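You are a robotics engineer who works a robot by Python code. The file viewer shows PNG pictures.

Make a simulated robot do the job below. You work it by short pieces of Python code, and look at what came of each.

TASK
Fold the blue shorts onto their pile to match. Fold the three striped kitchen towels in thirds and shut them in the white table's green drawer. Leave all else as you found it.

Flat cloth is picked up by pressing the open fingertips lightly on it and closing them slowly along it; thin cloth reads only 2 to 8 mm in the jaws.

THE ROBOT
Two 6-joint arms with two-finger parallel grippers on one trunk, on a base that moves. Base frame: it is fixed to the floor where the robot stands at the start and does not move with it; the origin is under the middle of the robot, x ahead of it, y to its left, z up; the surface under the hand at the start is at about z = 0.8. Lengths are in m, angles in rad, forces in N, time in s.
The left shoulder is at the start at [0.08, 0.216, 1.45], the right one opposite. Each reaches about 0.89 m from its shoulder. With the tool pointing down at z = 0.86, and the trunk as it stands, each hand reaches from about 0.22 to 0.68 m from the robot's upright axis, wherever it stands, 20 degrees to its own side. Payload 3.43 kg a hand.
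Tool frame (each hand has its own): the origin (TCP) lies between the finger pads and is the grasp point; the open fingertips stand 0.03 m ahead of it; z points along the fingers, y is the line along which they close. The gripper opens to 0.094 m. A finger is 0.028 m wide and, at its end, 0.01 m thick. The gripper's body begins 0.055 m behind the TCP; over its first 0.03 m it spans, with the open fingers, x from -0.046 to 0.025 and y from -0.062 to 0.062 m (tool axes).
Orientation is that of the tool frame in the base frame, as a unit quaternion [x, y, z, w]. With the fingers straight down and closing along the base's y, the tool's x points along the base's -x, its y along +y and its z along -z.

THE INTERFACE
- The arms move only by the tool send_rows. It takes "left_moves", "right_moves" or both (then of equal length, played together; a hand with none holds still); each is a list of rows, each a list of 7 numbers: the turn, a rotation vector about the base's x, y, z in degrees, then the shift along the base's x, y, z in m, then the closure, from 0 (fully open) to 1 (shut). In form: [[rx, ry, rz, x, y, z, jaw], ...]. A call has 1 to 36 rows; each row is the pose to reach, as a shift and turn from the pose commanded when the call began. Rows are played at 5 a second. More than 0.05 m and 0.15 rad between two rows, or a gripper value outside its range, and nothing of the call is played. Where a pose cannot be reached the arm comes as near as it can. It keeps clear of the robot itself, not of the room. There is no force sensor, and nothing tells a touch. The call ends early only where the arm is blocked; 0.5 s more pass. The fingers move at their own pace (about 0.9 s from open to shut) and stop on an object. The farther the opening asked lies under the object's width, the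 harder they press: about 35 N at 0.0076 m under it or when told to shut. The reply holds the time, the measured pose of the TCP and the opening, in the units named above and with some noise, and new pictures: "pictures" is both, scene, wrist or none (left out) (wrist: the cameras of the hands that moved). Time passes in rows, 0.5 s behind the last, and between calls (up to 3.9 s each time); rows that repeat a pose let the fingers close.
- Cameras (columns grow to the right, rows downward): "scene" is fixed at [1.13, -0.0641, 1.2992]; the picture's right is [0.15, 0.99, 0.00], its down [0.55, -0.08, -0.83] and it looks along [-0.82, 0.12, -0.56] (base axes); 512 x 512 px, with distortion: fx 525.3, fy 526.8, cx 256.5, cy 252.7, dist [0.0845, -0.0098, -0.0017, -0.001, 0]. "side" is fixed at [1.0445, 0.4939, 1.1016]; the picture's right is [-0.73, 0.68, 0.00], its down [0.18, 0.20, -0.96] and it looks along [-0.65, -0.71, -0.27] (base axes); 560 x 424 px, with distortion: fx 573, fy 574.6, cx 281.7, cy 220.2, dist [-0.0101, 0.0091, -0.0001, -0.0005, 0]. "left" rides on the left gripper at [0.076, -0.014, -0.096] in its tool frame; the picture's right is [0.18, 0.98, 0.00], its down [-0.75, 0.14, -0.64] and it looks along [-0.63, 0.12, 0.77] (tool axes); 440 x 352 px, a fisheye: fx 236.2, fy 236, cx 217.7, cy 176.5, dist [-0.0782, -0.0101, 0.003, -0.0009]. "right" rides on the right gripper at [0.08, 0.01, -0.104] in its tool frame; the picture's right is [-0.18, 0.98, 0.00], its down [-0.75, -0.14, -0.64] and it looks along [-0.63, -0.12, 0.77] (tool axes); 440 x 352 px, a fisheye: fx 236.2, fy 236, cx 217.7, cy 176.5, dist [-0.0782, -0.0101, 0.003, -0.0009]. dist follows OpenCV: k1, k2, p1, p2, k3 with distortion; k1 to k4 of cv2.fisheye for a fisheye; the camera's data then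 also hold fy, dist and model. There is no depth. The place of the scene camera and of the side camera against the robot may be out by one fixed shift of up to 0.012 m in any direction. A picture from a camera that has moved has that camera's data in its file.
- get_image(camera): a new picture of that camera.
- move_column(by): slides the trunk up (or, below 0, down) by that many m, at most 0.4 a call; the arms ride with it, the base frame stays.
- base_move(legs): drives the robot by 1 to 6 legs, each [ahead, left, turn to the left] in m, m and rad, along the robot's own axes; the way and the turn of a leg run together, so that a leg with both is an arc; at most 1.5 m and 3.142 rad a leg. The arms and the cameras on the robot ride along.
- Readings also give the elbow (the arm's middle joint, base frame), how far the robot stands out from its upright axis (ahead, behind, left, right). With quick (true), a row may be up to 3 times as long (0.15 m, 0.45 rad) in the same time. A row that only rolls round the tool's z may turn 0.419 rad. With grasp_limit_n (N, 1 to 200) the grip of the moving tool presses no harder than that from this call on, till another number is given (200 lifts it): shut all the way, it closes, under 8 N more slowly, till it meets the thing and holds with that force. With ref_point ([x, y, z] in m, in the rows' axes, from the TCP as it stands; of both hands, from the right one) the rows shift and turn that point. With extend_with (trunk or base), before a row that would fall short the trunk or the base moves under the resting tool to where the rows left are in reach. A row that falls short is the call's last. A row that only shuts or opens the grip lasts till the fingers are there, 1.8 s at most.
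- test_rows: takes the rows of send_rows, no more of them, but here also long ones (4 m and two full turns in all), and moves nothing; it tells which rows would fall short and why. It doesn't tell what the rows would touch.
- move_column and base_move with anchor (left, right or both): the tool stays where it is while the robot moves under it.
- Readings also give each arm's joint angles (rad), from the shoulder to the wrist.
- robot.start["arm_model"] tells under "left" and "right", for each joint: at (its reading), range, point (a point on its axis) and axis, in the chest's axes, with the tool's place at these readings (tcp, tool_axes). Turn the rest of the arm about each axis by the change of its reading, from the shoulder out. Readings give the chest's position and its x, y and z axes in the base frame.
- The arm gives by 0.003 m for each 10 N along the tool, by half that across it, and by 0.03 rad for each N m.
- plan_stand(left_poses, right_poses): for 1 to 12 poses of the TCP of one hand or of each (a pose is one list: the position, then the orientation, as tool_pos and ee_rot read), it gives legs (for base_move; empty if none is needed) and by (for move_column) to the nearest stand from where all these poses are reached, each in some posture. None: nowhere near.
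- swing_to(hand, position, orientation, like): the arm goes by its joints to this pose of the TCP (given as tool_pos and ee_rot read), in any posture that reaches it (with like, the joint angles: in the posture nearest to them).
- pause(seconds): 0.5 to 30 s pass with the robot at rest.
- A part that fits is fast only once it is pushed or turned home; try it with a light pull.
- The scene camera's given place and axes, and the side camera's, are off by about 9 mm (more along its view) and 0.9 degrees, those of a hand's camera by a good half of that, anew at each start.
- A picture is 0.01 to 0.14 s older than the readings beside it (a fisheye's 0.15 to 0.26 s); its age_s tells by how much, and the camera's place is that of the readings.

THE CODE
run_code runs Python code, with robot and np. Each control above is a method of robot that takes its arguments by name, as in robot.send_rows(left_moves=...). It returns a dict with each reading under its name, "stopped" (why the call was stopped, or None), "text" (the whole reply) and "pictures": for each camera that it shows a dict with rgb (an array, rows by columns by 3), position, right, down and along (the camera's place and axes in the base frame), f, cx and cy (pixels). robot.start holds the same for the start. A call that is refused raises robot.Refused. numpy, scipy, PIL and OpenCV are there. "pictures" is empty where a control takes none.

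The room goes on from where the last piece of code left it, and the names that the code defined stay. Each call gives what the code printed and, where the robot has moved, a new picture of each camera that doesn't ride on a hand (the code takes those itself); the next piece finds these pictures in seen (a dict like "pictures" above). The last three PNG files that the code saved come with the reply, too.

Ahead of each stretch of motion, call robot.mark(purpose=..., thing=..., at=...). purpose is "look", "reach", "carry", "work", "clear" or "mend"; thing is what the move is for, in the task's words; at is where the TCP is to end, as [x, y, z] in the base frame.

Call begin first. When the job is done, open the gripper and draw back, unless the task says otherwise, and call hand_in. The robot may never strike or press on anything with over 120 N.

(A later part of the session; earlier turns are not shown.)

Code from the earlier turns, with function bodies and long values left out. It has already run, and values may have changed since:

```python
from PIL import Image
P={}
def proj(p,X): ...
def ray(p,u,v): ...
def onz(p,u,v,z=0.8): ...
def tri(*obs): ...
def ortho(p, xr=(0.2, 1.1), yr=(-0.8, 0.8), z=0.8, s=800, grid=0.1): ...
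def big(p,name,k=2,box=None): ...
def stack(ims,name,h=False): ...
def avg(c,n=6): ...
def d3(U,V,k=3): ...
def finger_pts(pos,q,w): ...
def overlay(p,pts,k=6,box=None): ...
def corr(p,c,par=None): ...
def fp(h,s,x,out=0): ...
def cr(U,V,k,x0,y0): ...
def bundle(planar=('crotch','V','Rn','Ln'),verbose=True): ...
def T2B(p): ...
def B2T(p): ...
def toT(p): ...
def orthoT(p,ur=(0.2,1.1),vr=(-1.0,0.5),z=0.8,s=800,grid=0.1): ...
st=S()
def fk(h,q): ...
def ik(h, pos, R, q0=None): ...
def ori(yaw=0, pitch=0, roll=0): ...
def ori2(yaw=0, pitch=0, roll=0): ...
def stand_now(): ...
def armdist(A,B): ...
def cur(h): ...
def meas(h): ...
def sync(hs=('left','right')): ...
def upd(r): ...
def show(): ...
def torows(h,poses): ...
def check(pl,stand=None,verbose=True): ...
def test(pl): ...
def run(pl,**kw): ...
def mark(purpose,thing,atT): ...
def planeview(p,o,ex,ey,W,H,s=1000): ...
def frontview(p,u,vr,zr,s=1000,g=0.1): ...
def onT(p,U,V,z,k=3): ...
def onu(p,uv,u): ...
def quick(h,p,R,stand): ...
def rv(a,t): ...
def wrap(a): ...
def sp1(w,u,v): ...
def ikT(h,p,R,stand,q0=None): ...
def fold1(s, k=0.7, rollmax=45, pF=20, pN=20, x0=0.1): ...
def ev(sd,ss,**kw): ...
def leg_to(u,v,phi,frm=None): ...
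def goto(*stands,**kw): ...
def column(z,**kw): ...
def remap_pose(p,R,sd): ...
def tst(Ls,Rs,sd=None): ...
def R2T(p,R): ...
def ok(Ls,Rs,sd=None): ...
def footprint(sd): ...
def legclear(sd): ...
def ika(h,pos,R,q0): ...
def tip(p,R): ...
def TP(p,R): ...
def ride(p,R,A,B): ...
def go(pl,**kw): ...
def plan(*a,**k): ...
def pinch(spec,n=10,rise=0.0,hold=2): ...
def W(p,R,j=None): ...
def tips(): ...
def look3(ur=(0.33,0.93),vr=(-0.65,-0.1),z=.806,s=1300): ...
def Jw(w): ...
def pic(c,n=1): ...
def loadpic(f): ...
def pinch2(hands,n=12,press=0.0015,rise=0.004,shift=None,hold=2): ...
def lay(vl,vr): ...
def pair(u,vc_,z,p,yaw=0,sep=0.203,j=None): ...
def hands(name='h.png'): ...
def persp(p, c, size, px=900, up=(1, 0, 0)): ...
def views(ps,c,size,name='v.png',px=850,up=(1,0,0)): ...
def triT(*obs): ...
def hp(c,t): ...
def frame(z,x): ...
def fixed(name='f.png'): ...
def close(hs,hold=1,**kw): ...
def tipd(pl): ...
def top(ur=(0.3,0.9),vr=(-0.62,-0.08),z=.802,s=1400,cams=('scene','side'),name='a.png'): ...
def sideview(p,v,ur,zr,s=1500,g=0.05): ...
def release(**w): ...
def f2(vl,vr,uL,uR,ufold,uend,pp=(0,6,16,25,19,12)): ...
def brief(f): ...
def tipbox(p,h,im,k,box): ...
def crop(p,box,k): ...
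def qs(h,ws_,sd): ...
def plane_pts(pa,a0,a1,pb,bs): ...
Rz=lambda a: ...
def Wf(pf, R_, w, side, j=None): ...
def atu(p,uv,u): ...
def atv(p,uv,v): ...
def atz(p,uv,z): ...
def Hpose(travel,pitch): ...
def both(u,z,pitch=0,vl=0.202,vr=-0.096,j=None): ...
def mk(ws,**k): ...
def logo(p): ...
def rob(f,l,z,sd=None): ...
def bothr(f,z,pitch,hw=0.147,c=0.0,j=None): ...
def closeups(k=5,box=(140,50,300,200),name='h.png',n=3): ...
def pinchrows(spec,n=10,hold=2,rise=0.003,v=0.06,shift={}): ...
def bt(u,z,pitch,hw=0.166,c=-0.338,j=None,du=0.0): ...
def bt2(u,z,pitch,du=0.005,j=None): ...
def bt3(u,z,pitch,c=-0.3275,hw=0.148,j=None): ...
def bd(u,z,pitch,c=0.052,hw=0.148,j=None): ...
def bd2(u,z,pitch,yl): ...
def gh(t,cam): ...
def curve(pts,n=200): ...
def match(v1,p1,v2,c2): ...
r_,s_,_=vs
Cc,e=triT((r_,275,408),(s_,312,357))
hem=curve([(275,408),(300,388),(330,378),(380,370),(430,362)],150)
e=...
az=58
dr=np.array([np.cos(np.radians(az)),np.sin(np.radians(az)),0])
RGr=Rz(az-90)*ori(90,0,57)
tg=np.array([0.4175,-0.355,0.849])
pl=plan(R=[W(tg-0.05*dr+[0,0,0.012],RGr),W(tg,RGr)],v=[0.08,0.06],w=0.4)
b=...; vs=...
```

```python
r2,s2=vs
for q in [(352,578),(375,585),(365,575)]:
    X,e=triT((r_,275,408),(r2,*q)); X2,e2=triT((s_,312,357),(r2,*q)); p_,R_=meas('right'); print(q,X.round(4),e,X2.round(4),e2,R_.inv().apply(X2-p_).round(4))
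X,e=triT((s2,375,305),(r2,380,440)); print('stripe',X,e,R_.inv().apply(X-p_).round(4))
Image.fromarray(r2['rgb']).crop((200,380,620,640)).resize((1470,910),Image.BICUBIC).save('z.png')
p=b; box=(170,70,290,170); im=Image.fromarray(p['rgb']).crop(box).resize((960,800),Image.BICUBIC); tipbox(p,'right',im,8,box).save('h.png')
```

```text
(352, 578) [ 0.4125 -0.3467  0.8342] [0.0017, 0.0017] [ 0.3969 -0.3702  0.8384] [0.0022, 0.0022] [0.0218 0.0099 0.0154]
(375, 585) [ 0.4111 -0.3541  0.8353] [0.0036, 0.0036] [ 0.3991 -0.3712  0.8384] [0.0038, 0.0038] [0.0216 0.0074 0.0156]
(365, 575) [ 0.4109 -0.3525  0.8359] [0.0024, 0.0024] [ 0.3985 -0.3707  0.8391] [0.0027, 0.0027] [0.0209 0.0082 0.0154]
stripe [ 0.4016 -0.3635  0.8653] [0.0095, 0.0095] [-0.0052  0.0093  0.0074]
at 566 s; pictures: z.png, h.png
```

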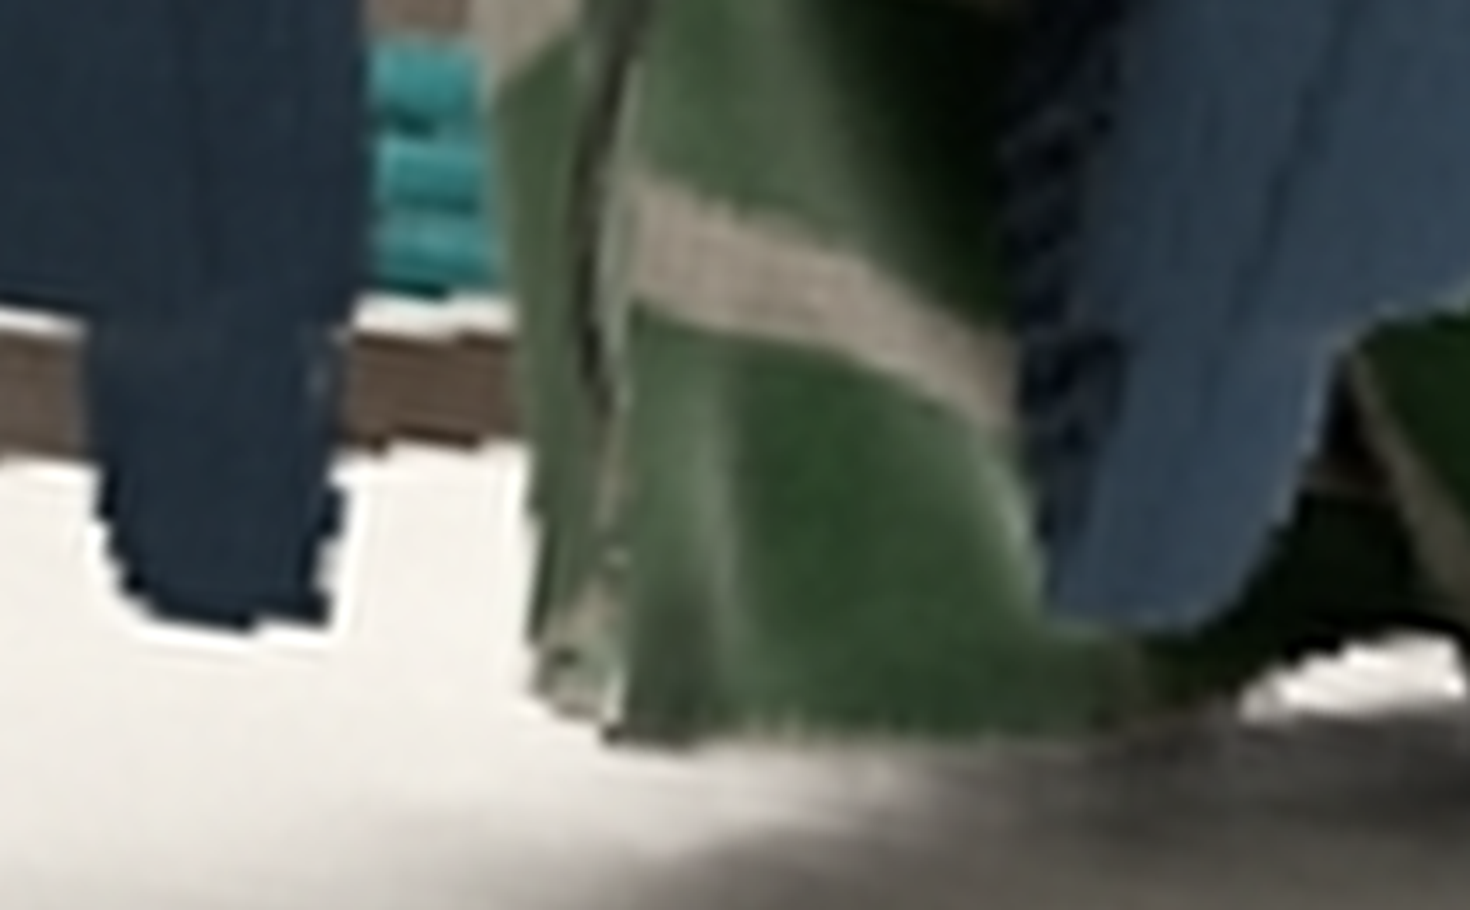

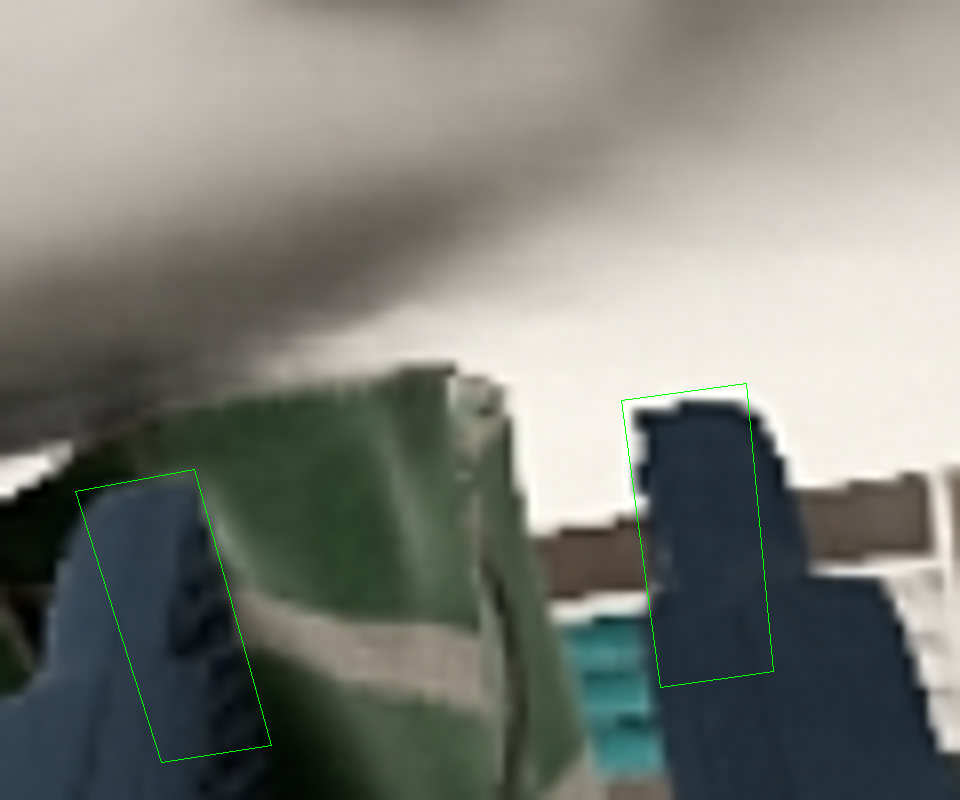

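```python
p_,R_=cur('right'); y_=R_.apply([0,1,0]); tg2=p_+np.array([0,0,-0.008])+0.004*y_-0.003*dr; j0=st.jaw['right']
pl={'right':[(p_+(tg2-p_)*0.6,R_,j0),(tg2,R_,j0),(tg2,R_,j0+0.12),(tg2,R_,j0+0.24),(tg2,R_,1.0),(tg2,R_,1.0),(tg2,R_,1.0)]}
if go(pl):
    tips(); b=pic('right',1); c=pic('scene',1)
    vs=views([b,c],[0.415,-0.36,0.865],0.14,'v.png',800,up=(0,0,1))
```

```text
every row is in reach
t 568.4 stopped None stand [ 0.003  -0.4168 -0.0278  1.501 ]
left T [ 0.4573 -0.3195  1.1986] err [ 0.0004  0.0005 -0.0004] rot err 0.2 w 0.0027 q [-0.43  0.03  0.    2.43 -0.27 -1.85  0.28]
right T [ 0.3994 -0.3766  0.8574] err [0.0002 0.0001 0.0001] rot err 0.4 w 0.0019 q [-0.47 -0.16  0.    1.29  1.14 -0.49 -1.41]
left tip [ 0.4753 -0.3195  1.1746] z [ 0.6003  0.0016 -0.7998] y [-0.0001  1.      0.0019]
right tip [ 0.4128 -0.3554  0.8409] z [ 0.4474  0.7065 -0.5484] y [-0.846   0.5332 -0.0032]
at 568 s; pictures: scene, side, v.png
```

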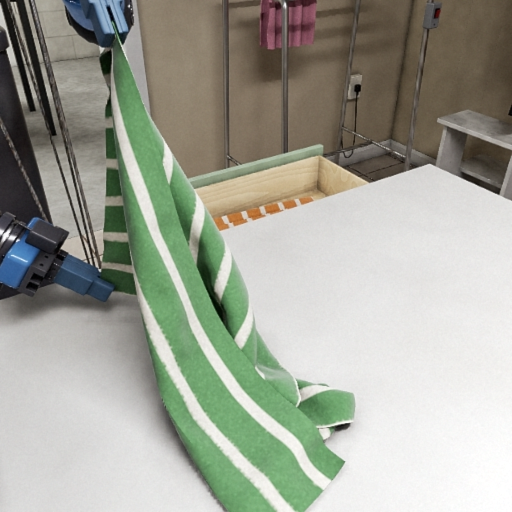

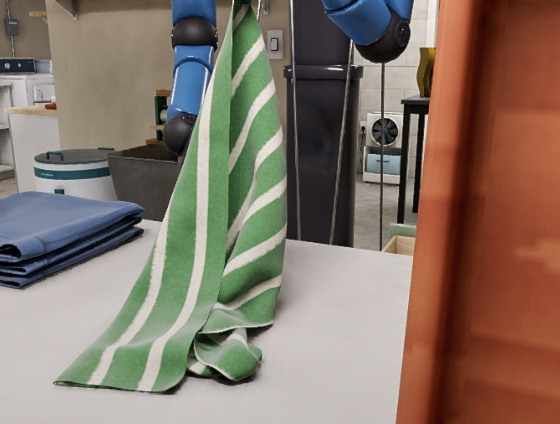

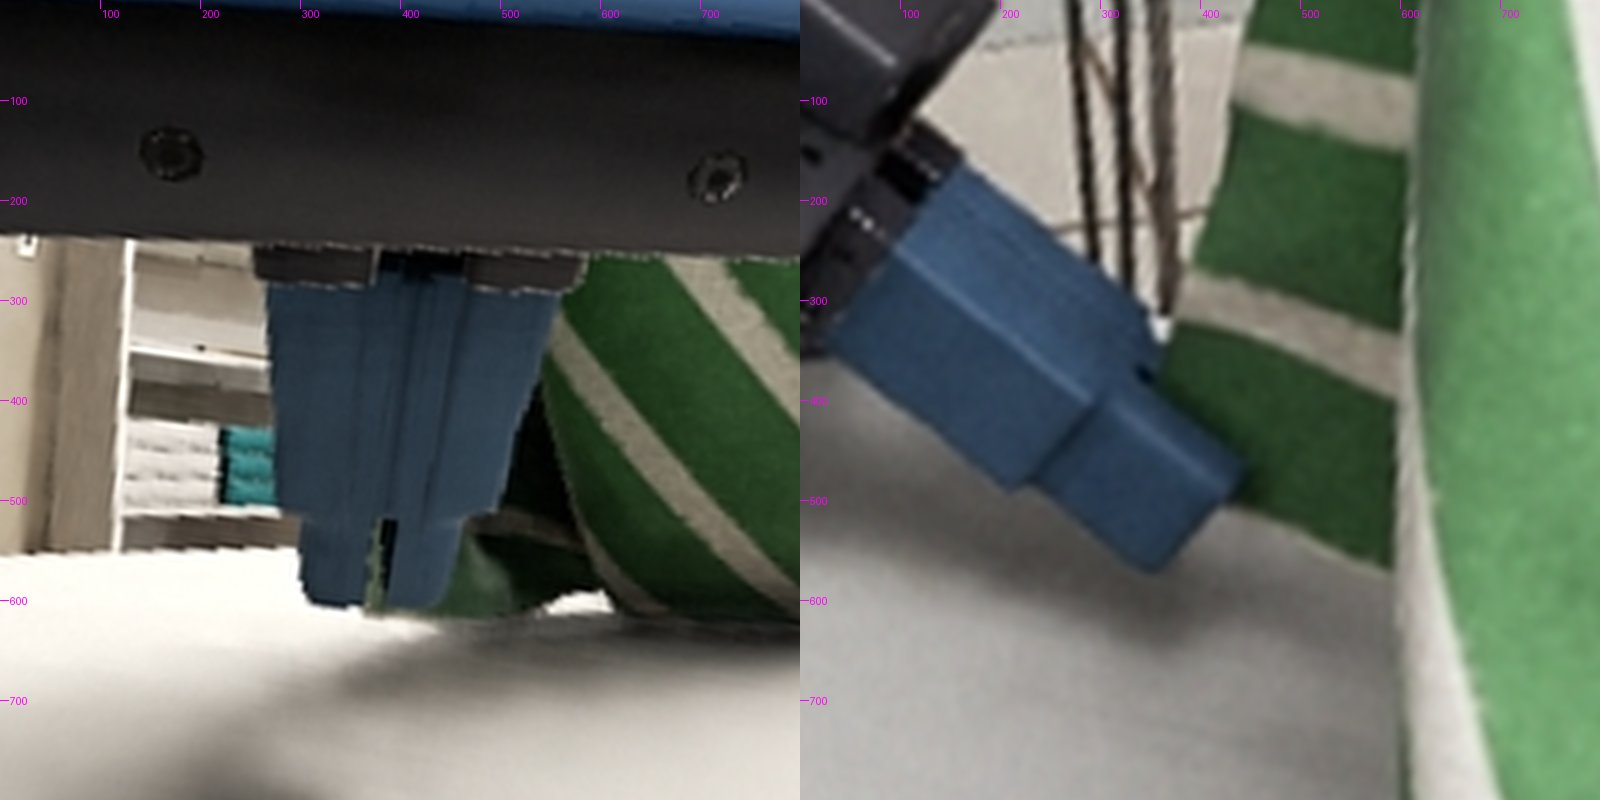

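```python
show()
```

```text
t 568.4 stopped None stand [ 0.003  -0.4168 -0.0278  1.501 ]
left T [ 0.4573 -0.3195  1.1986] err [ 0.0004  0.0005 -0.0004] rot err 0.2 w 0.0027 q [-0.43  0.03  0.    2.43 -0.27 -1.85  0.28]
right T [ 0.3994 -0.3766  0.8574] err [0.0002 0.0001 0.0001] rot err 0.4 w 0.0019 q [-0.47 -0.16  0.    1.29  1.14 -0.49 -1.41]
at 568 s; pictures: none, as the robot has not moved
```

```python
fixed('f.png'); hands('h.png'); tips()
```

```text
left tip [ 0.4753 -0.3195  1.1746] z [ 0.6003  0.0016 -0.7998] y [-0.0001  1.      0.0019]
right tip [ 0.4128 -0.3554  0.8409] z [ 0.4474  0.7065 -0.5484] y [-0.846   0.5332 -0.0032]
at 568 s; pictures: f.png, h.png
```

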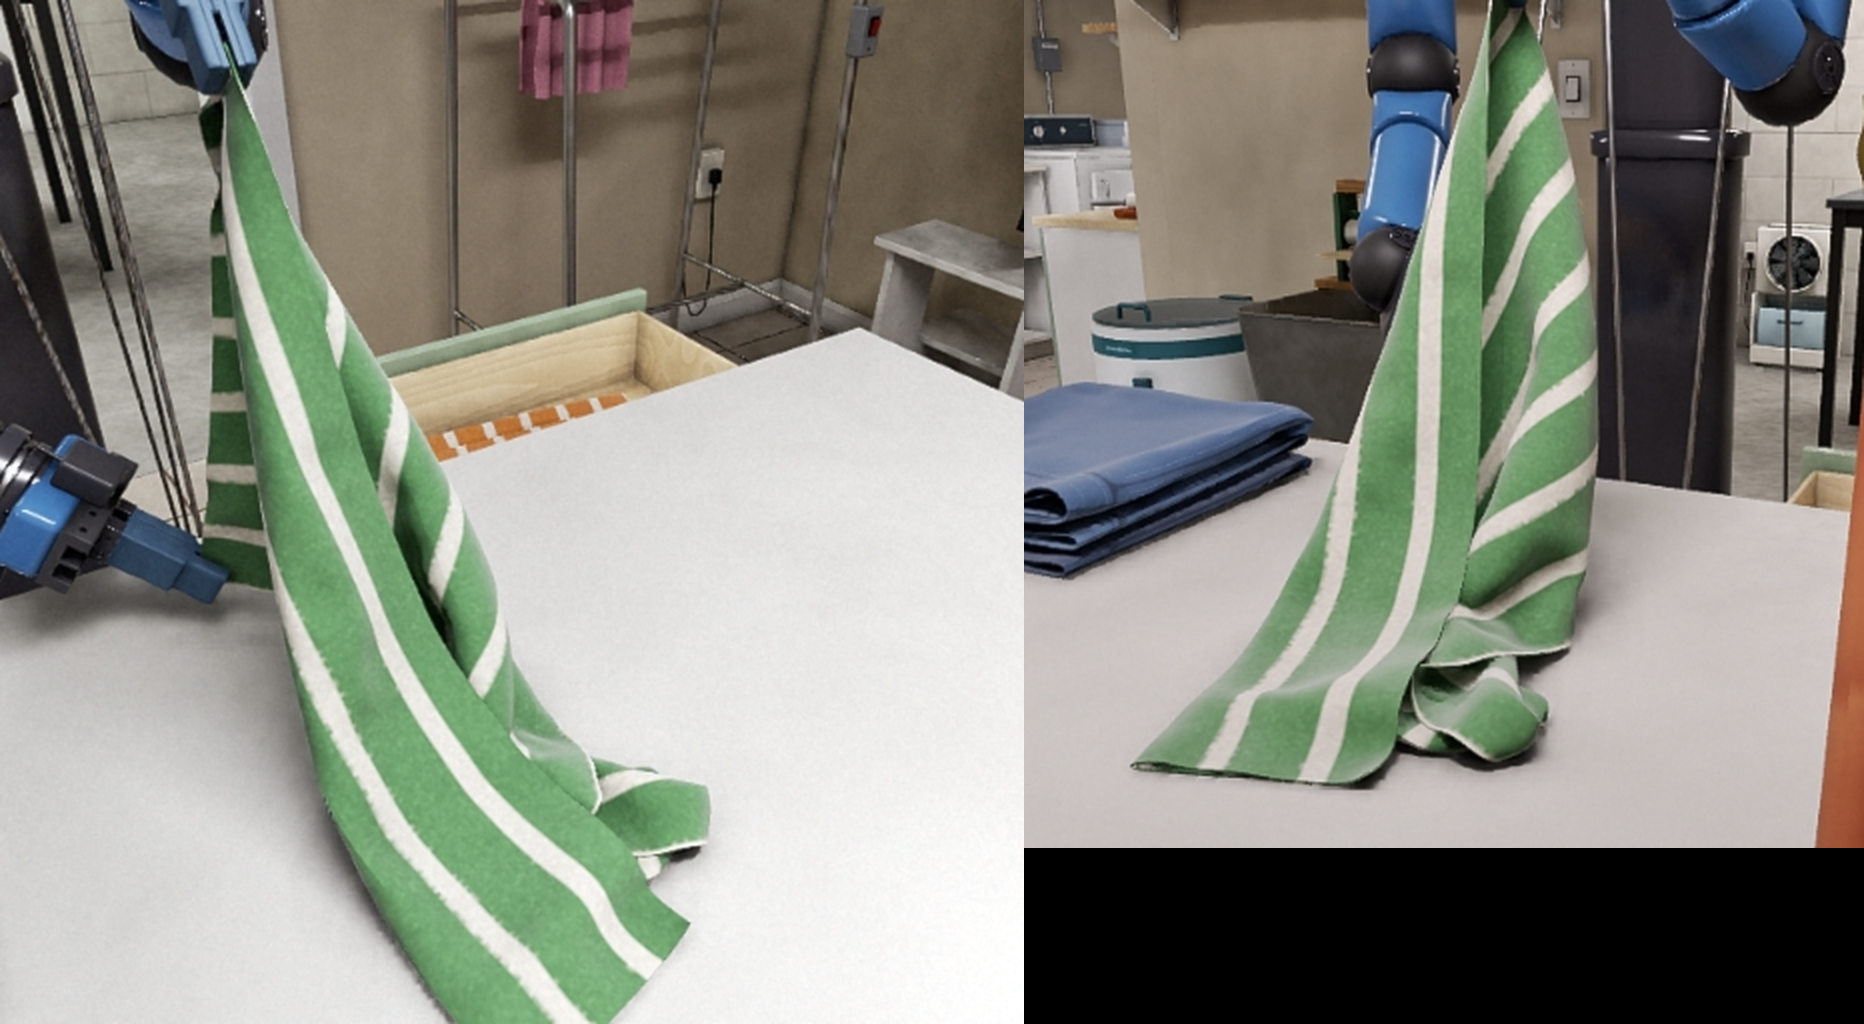

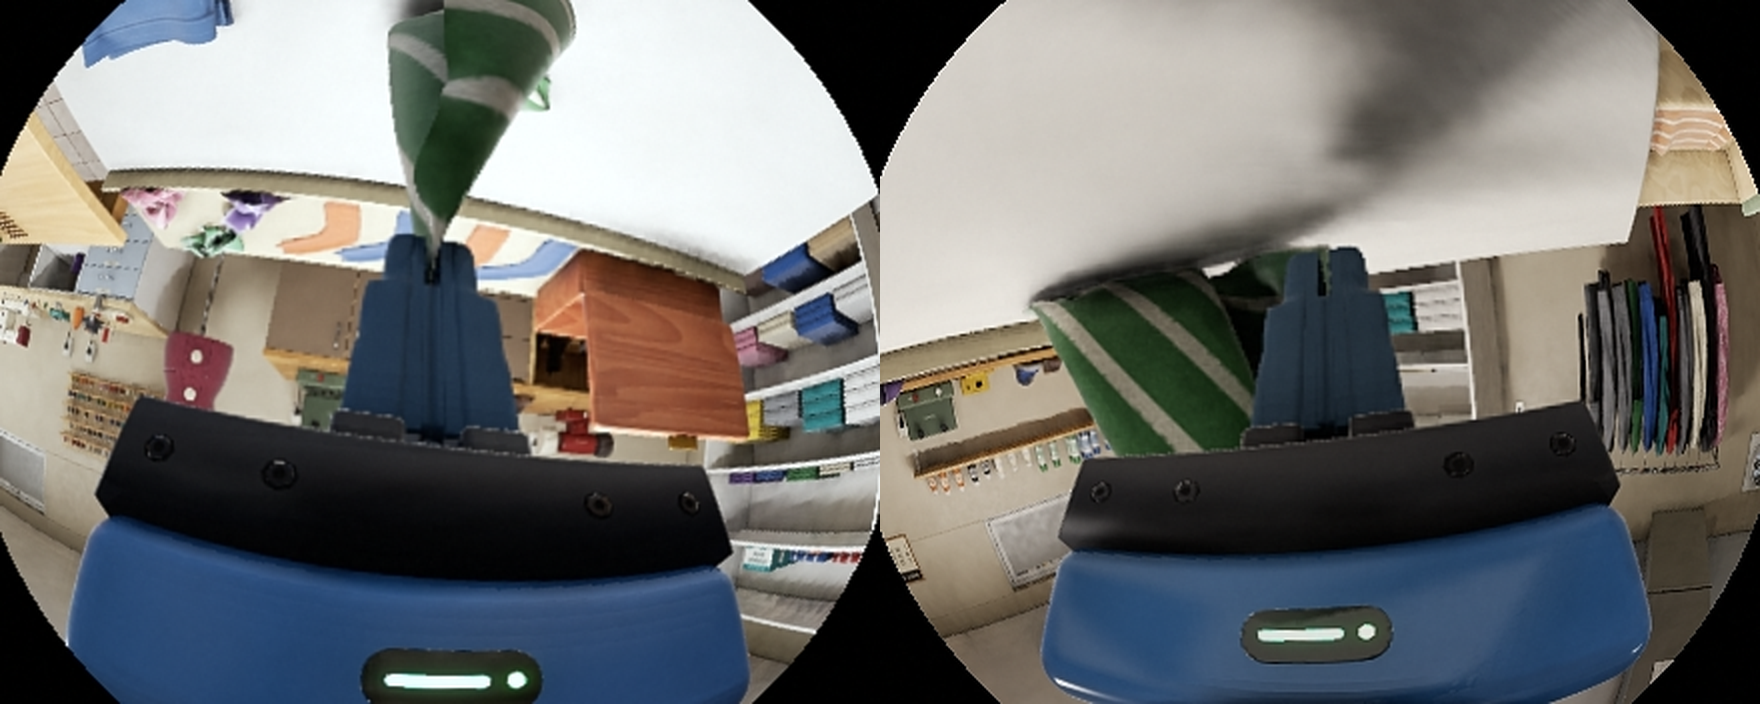

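```python
def bg(u,z,pitch,hw=0.166,c=-0.335,j=None,du=0.0):
    return W([u-du,c+hw,z],ori(90,pitch),j), W([u+du,c-hw,z],ori(90,pitch),j)
ws=[(W([0.485,-0.285,1.180],ori(20,35)), W([0.435,-0.42,0.895],Rz(-22)*ori(90,2,42))),
    (W([0.53,-0.222,1.185],ori(55,33)), W([0.505,-0.485,1.01],Rz(-8)*ori(90,15,18))),
    (W([0.60,-0.178,1.21],ori(85,33)), W([0.60,-0.50,1.16],ori(90,28,0))),
    bg(0.70,1.29,37,0.165), bg(0.79,1.40,42,0.166)]
pl=mk(ws,v=0.16,w=0.55)
print(tipd(pl)); check(pl); r=test(pl)
```

```text
[0.339 0.333 0.326 0.32  0.315 0.31  0.307 0.307 0.309 0.312 0.313 0.313 0.314 0.316 0.32  0.323 0.326 0.327 0.327 0.328 0.329 0.33  0.331 0.331 0.332 0.332
 0.332]
rows 27 ik err [0. 0.] at [0 0] arm dist 0.300 at 6 elbow z 1.137 dq 0.16 
  end q {'left': array([ 0.06,  1.02,  0.  ,  1.47,  0.04, -1.76,  1.53]), 'right': array([-0.24,  1.06,  0.  ,  1.39, -0.16, -1.72, -1.42])}
every row is in reach
at 568 s; pictures: scene, side
```

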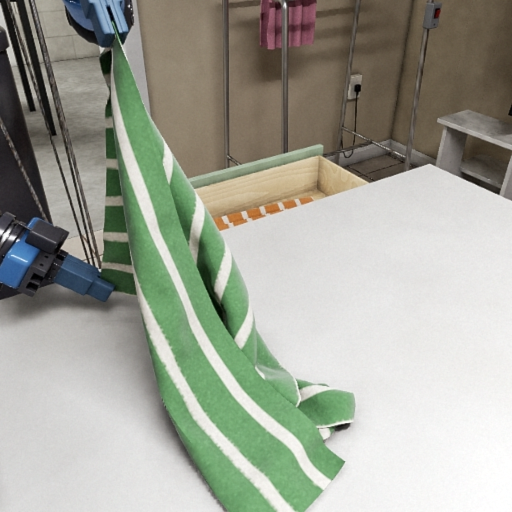

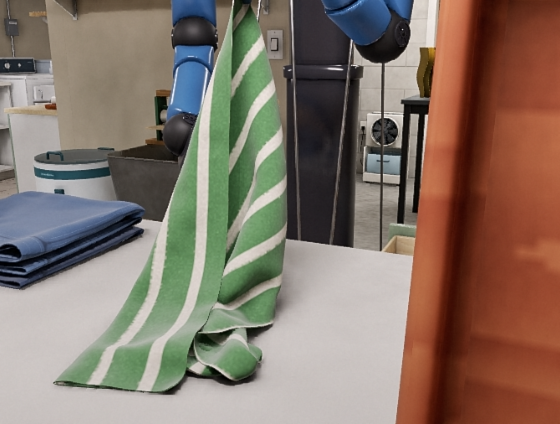

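```python
mark('carry','green striped kitchen towel',[0.79,-0.335,1.40])
run(pl,pictures='none')
fixed('f.png'); hands('h.png')
```

```text
t 575.1 stopped None stand [ 0.003  -0.4168 -0.0278  1.501 ]
left T [ 0.7692 -0.1685  1.4221] err [-0.0007  0.0005 -0.0002] rot err 0.2 w 0.0027 q [ 0.07  1.02  0.    1.48  0.04 -1.77  1.53]
right T [ 0.7708 -0.5007  1.4221] err [ 0.0009  0.0003 -0.0002] rot err 0.2 w 0.0019 q [-0.24  1.06  0.    1.38 -0.16 -1.72 -1.42]
at 578 s; pictures: scene, side, f.png, h.png
```

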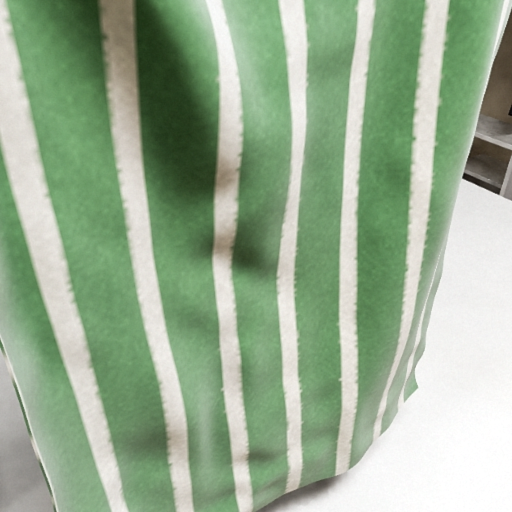

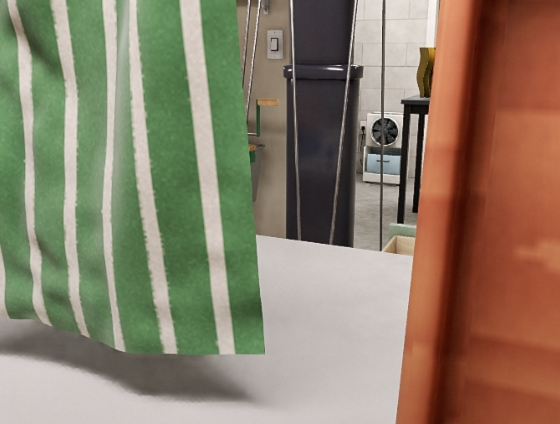

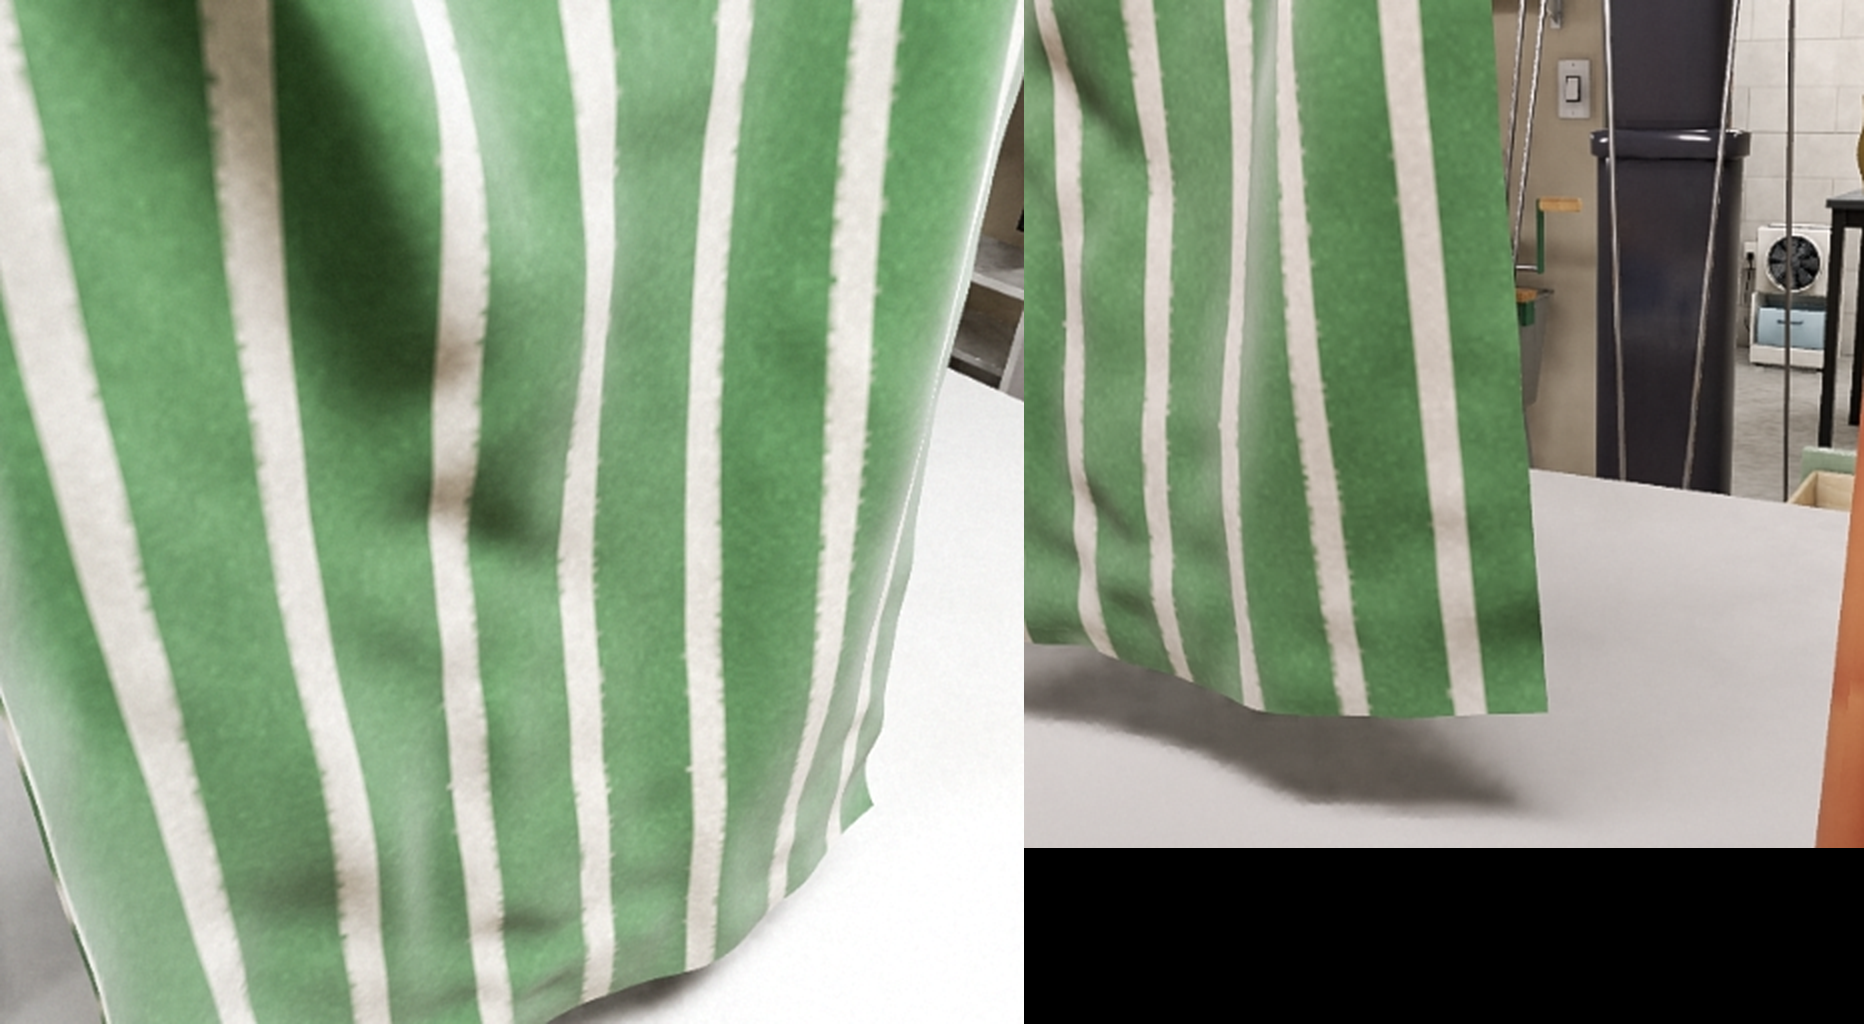

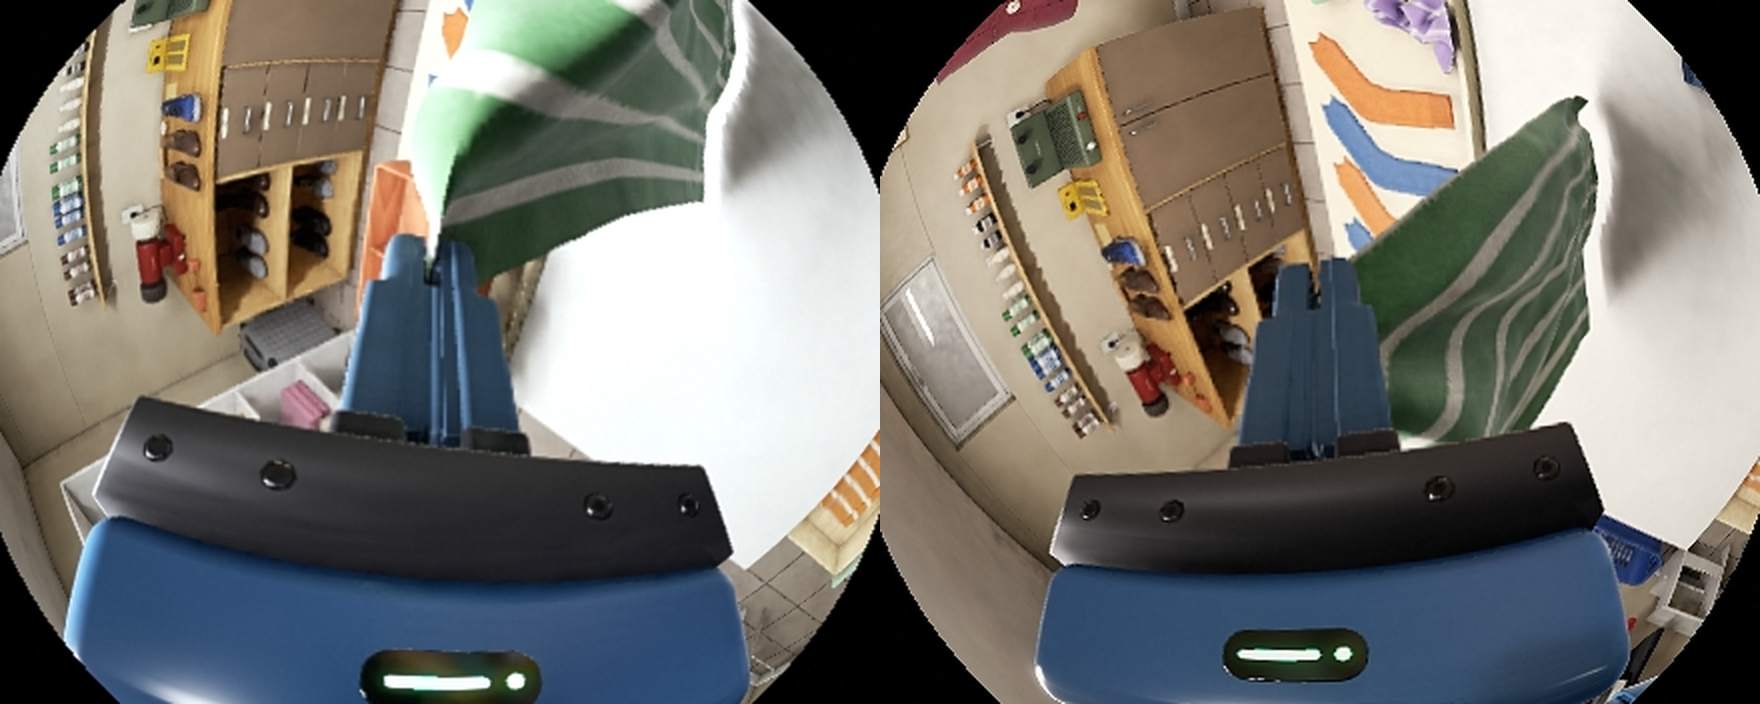

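```python
for c in ('scene','side','left','right'): P[c]=pic(c)
stack([Image.fromarray(P[c]['rgb']).resize((1100,880),Image.LANCZOS) for c in('left','right')],'h.png',True)
fixed('f.png')
```

```text
at 578 s; pictures: f.png
```

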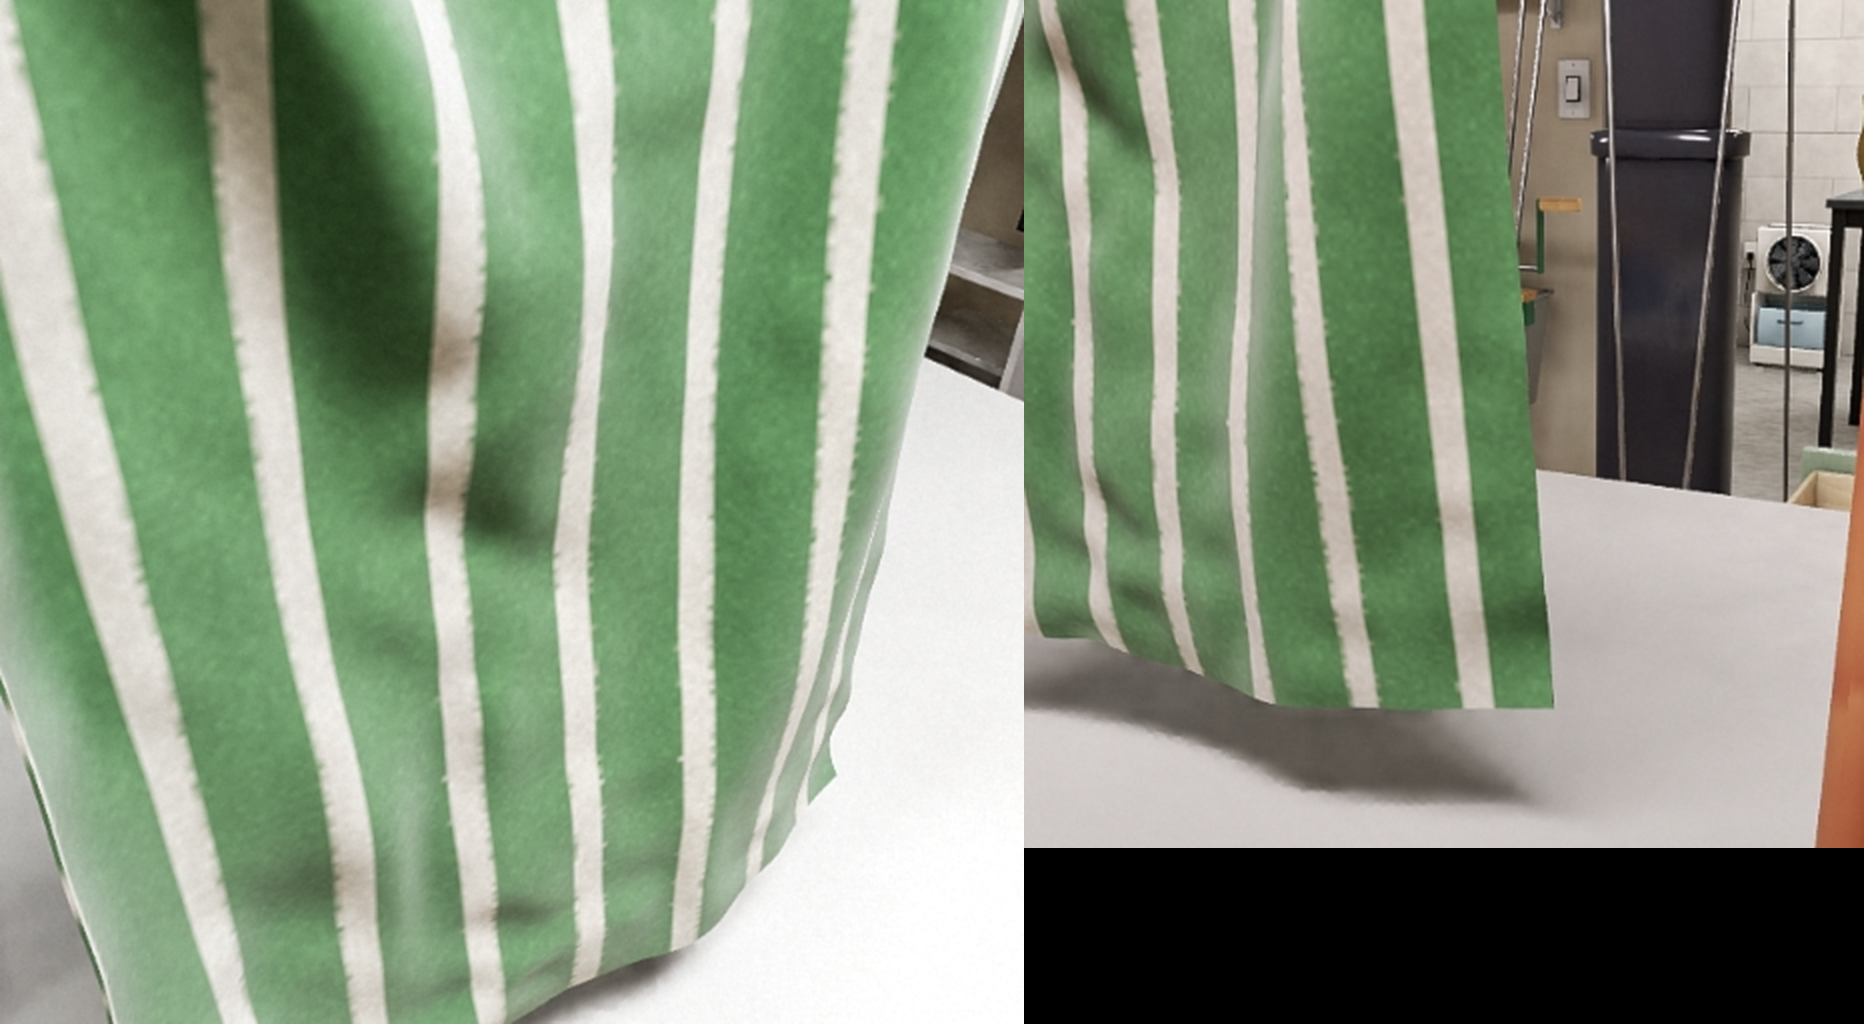

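```python
print(triT((P['scene'],(418,388)),(P['side'],(264.5,354))))
stack([orthoT(P[c],(0.6,0.95),(-0.6,-0.1),0.845,1200,.05) for c in('scene','side')],'a.png',True)
stack([orthoT(P[c],(0.6,0.95),(-0.6,-0.1),0.845,1200,.05) for c in('left','right')],'b.png',True)
stack([Image.fromarray(P[c]['rgb']).resize((1100,880),Image.LANCZOS) for c in('left','right')],'h2.png',True)
```

```text
Traceback (most recent call last):
  File "code236", line 1, in <module>
    print(triT((P['scene'],(418,388)),(P['side'],(264.5,354))))
          ~~~~^^^^^^^^^^^^^^^^^^^^^^^^^^^^^^^^^^^^^^^^^^^^^^^^
  File "code54", line 19, in triT
    X,e=tri(*obs); return B2T(X),e
        ~~~^^^^^^
  File "code2", line 34, in tri
    for p,u,v in obs:
        ^^^^^
ValueError: not enough values to unpack (expected 3, got 2)
at 578 s; pictures: none, as the robot has not moved
```

```python
print(triT((P['scene'],418,388),(P['side'],264.5,354)))
stack([orthoT(P[c],(0.6,0.95),(-0.6,-0.1),0.845,1200,.05) for c in('scene','side')],'a.png',True)
stack([orthoT(P[c],(0.6,0.95),(-0.6,-0.1),0.845,1200,.05) for c in('left','right')],'b.png',True)
stack([Image.fromarray(P[c]['rgb']).resize((880,704),Image.LANCZOS) for c in('left','right')],'h2.png',True)
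```

```text
(array([ 0.7741, -0.1437,  0.8641]), [0.0005, 0.0005])
at 578 s; pictures: a.png, b.png, h2.png
```

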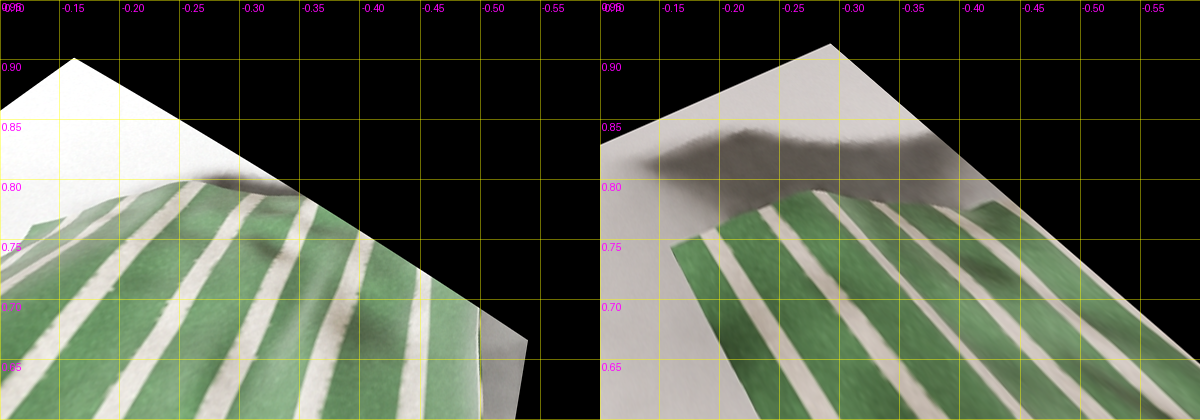

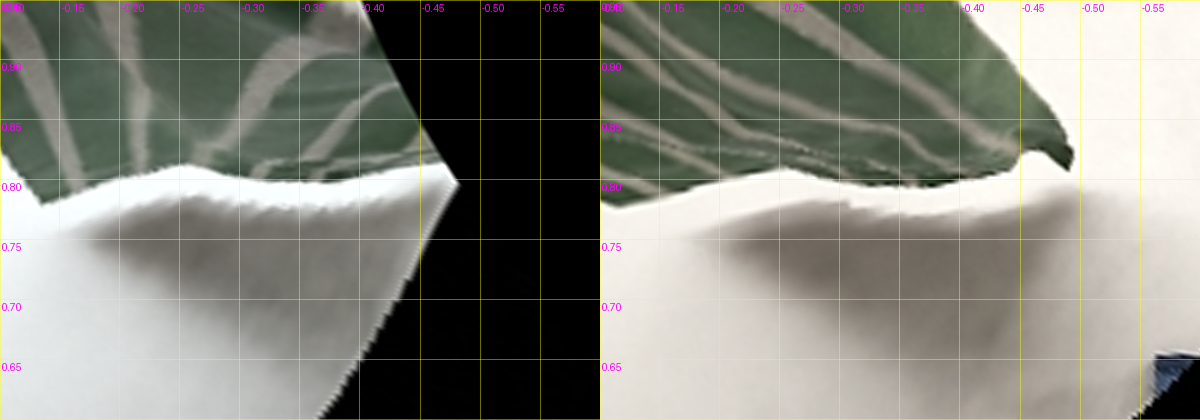

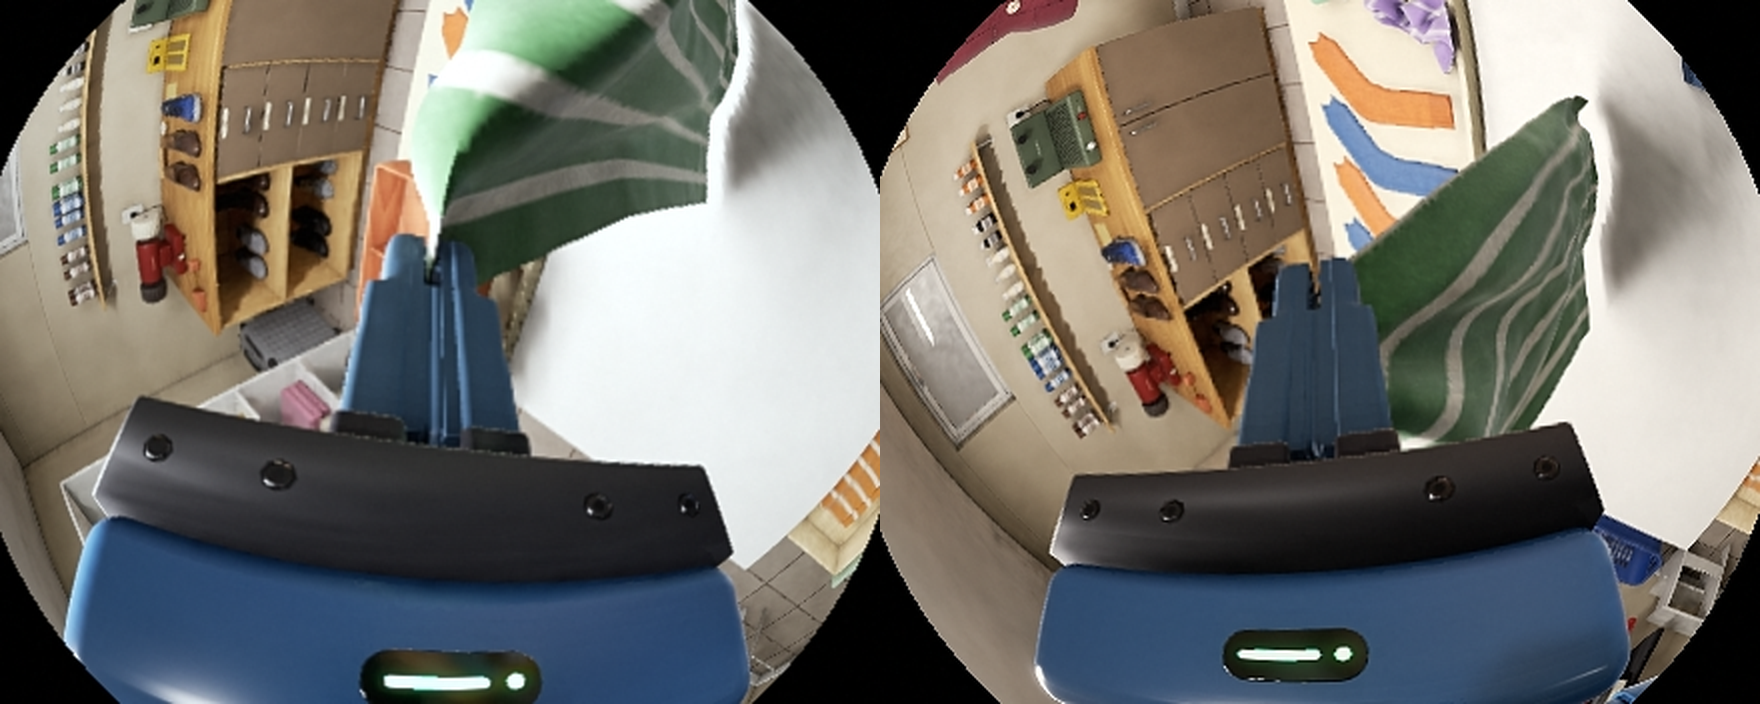

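```python
pr=pic('right',5); ps=pic('scene',3)
a=Image.fromarray(pr['rgb']).crop((220,30,380,170)).resize((960,840),Image.BICUBIC)
b=Image.fromarray(ps['rgb']).crop((0,300,160,512)).resize((634,840),Image.BICUBIC)
stack([a,b],'a.png',True)
print(toT(pr)['position'])
```

```text
[ 0.692  -0.5829  1.4874]
at 578 s; pictures: a.png
```

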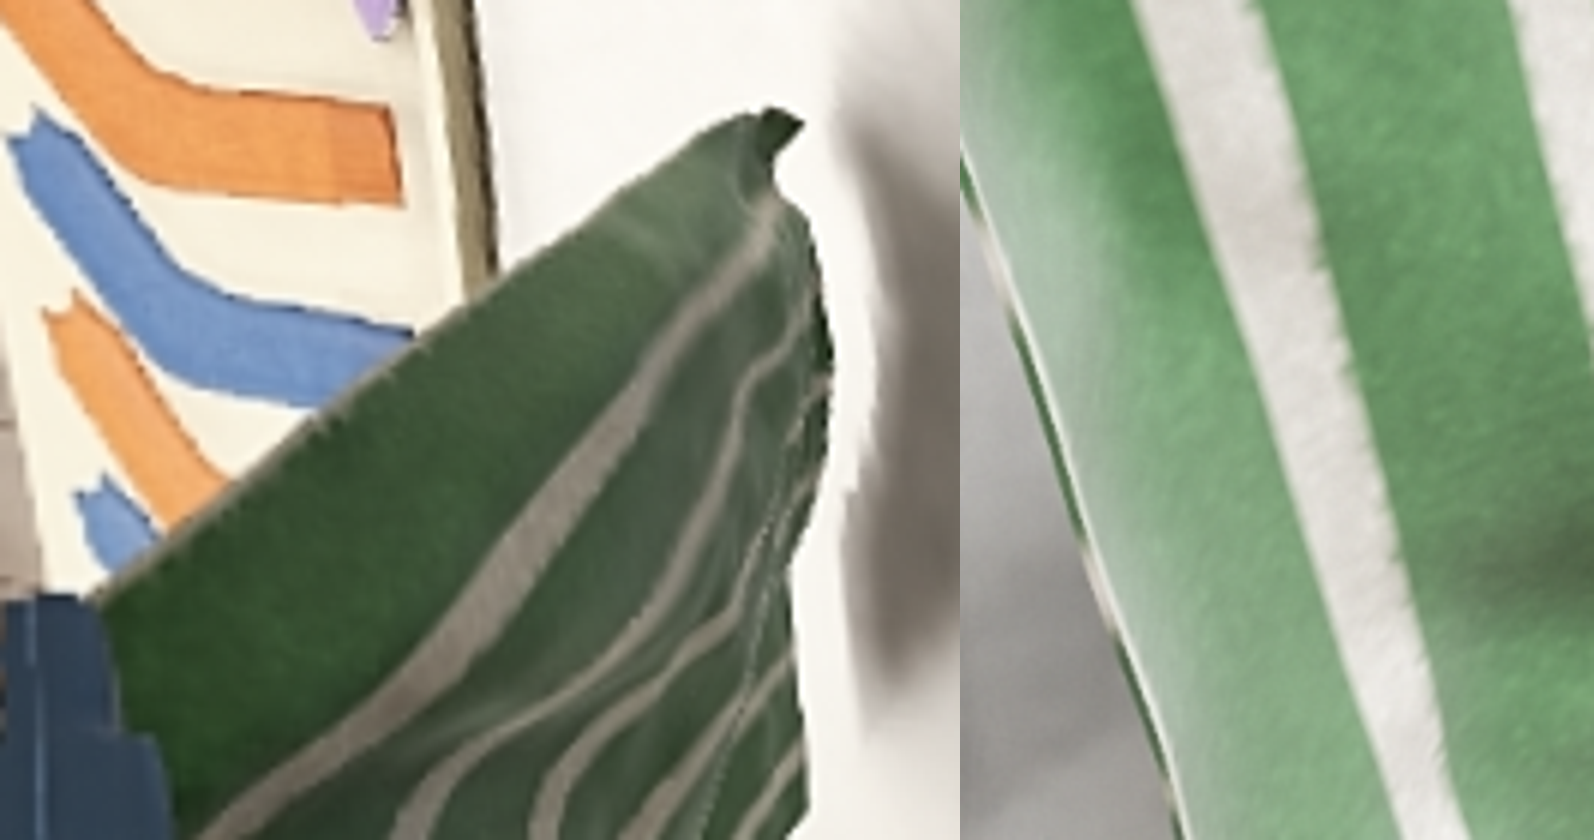

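```python
for a,b in [((805,803),(1480,708)),((752,872),(1365,706)),((684,948),(1265,700)),((585,982),(1193,670))]:
    print(triT((P['scene'],a[0]/2,a[1]/2),(P['side'],(b[0]-1024)/2,b[1]/2)))
ws=[bg(0.785,1.352,44,0.170),bg(0.705,1.315,47,0.171),bg(0.62,1.253,47,0.171)]
pl=mk(ws,v=0.14)
print(tipd(pl)); check(pl); r=test(pl)
```

```text
(array([ 0.781 , -0.1725,  0.8636]), [0.0032, 0.0032])
(array([ 0.7953, -0.2211,  0.8602]), [0.0025, 0.0025])
(array([ 0.8039, -0.2701,  0.8544]), [0.0, 0.0])
(array([ 0.7942, -0.3187,  0.8547]), [0.0005, 0.0005])
[0.333 0.335 0.338 0.34  0.341 0.342 0.342 0.342 0.342 0.342 0.342 0.342]
rows 12 ik err [0. 0.] at [0 0] arm dist 0.333 at 0 elbow z 1.172 dq 0.11 
  end q {'left': array([ 0.1 ,  0.34,  0.  ,  2.2 ,  0.08, -1.72,  1.51]), 'right': array([-0.33,  0.38,  0.  ,  2.13, -0.24, -1.71, -1.37])}
every row is in reach
at 578 s; pictures: scene, side
```

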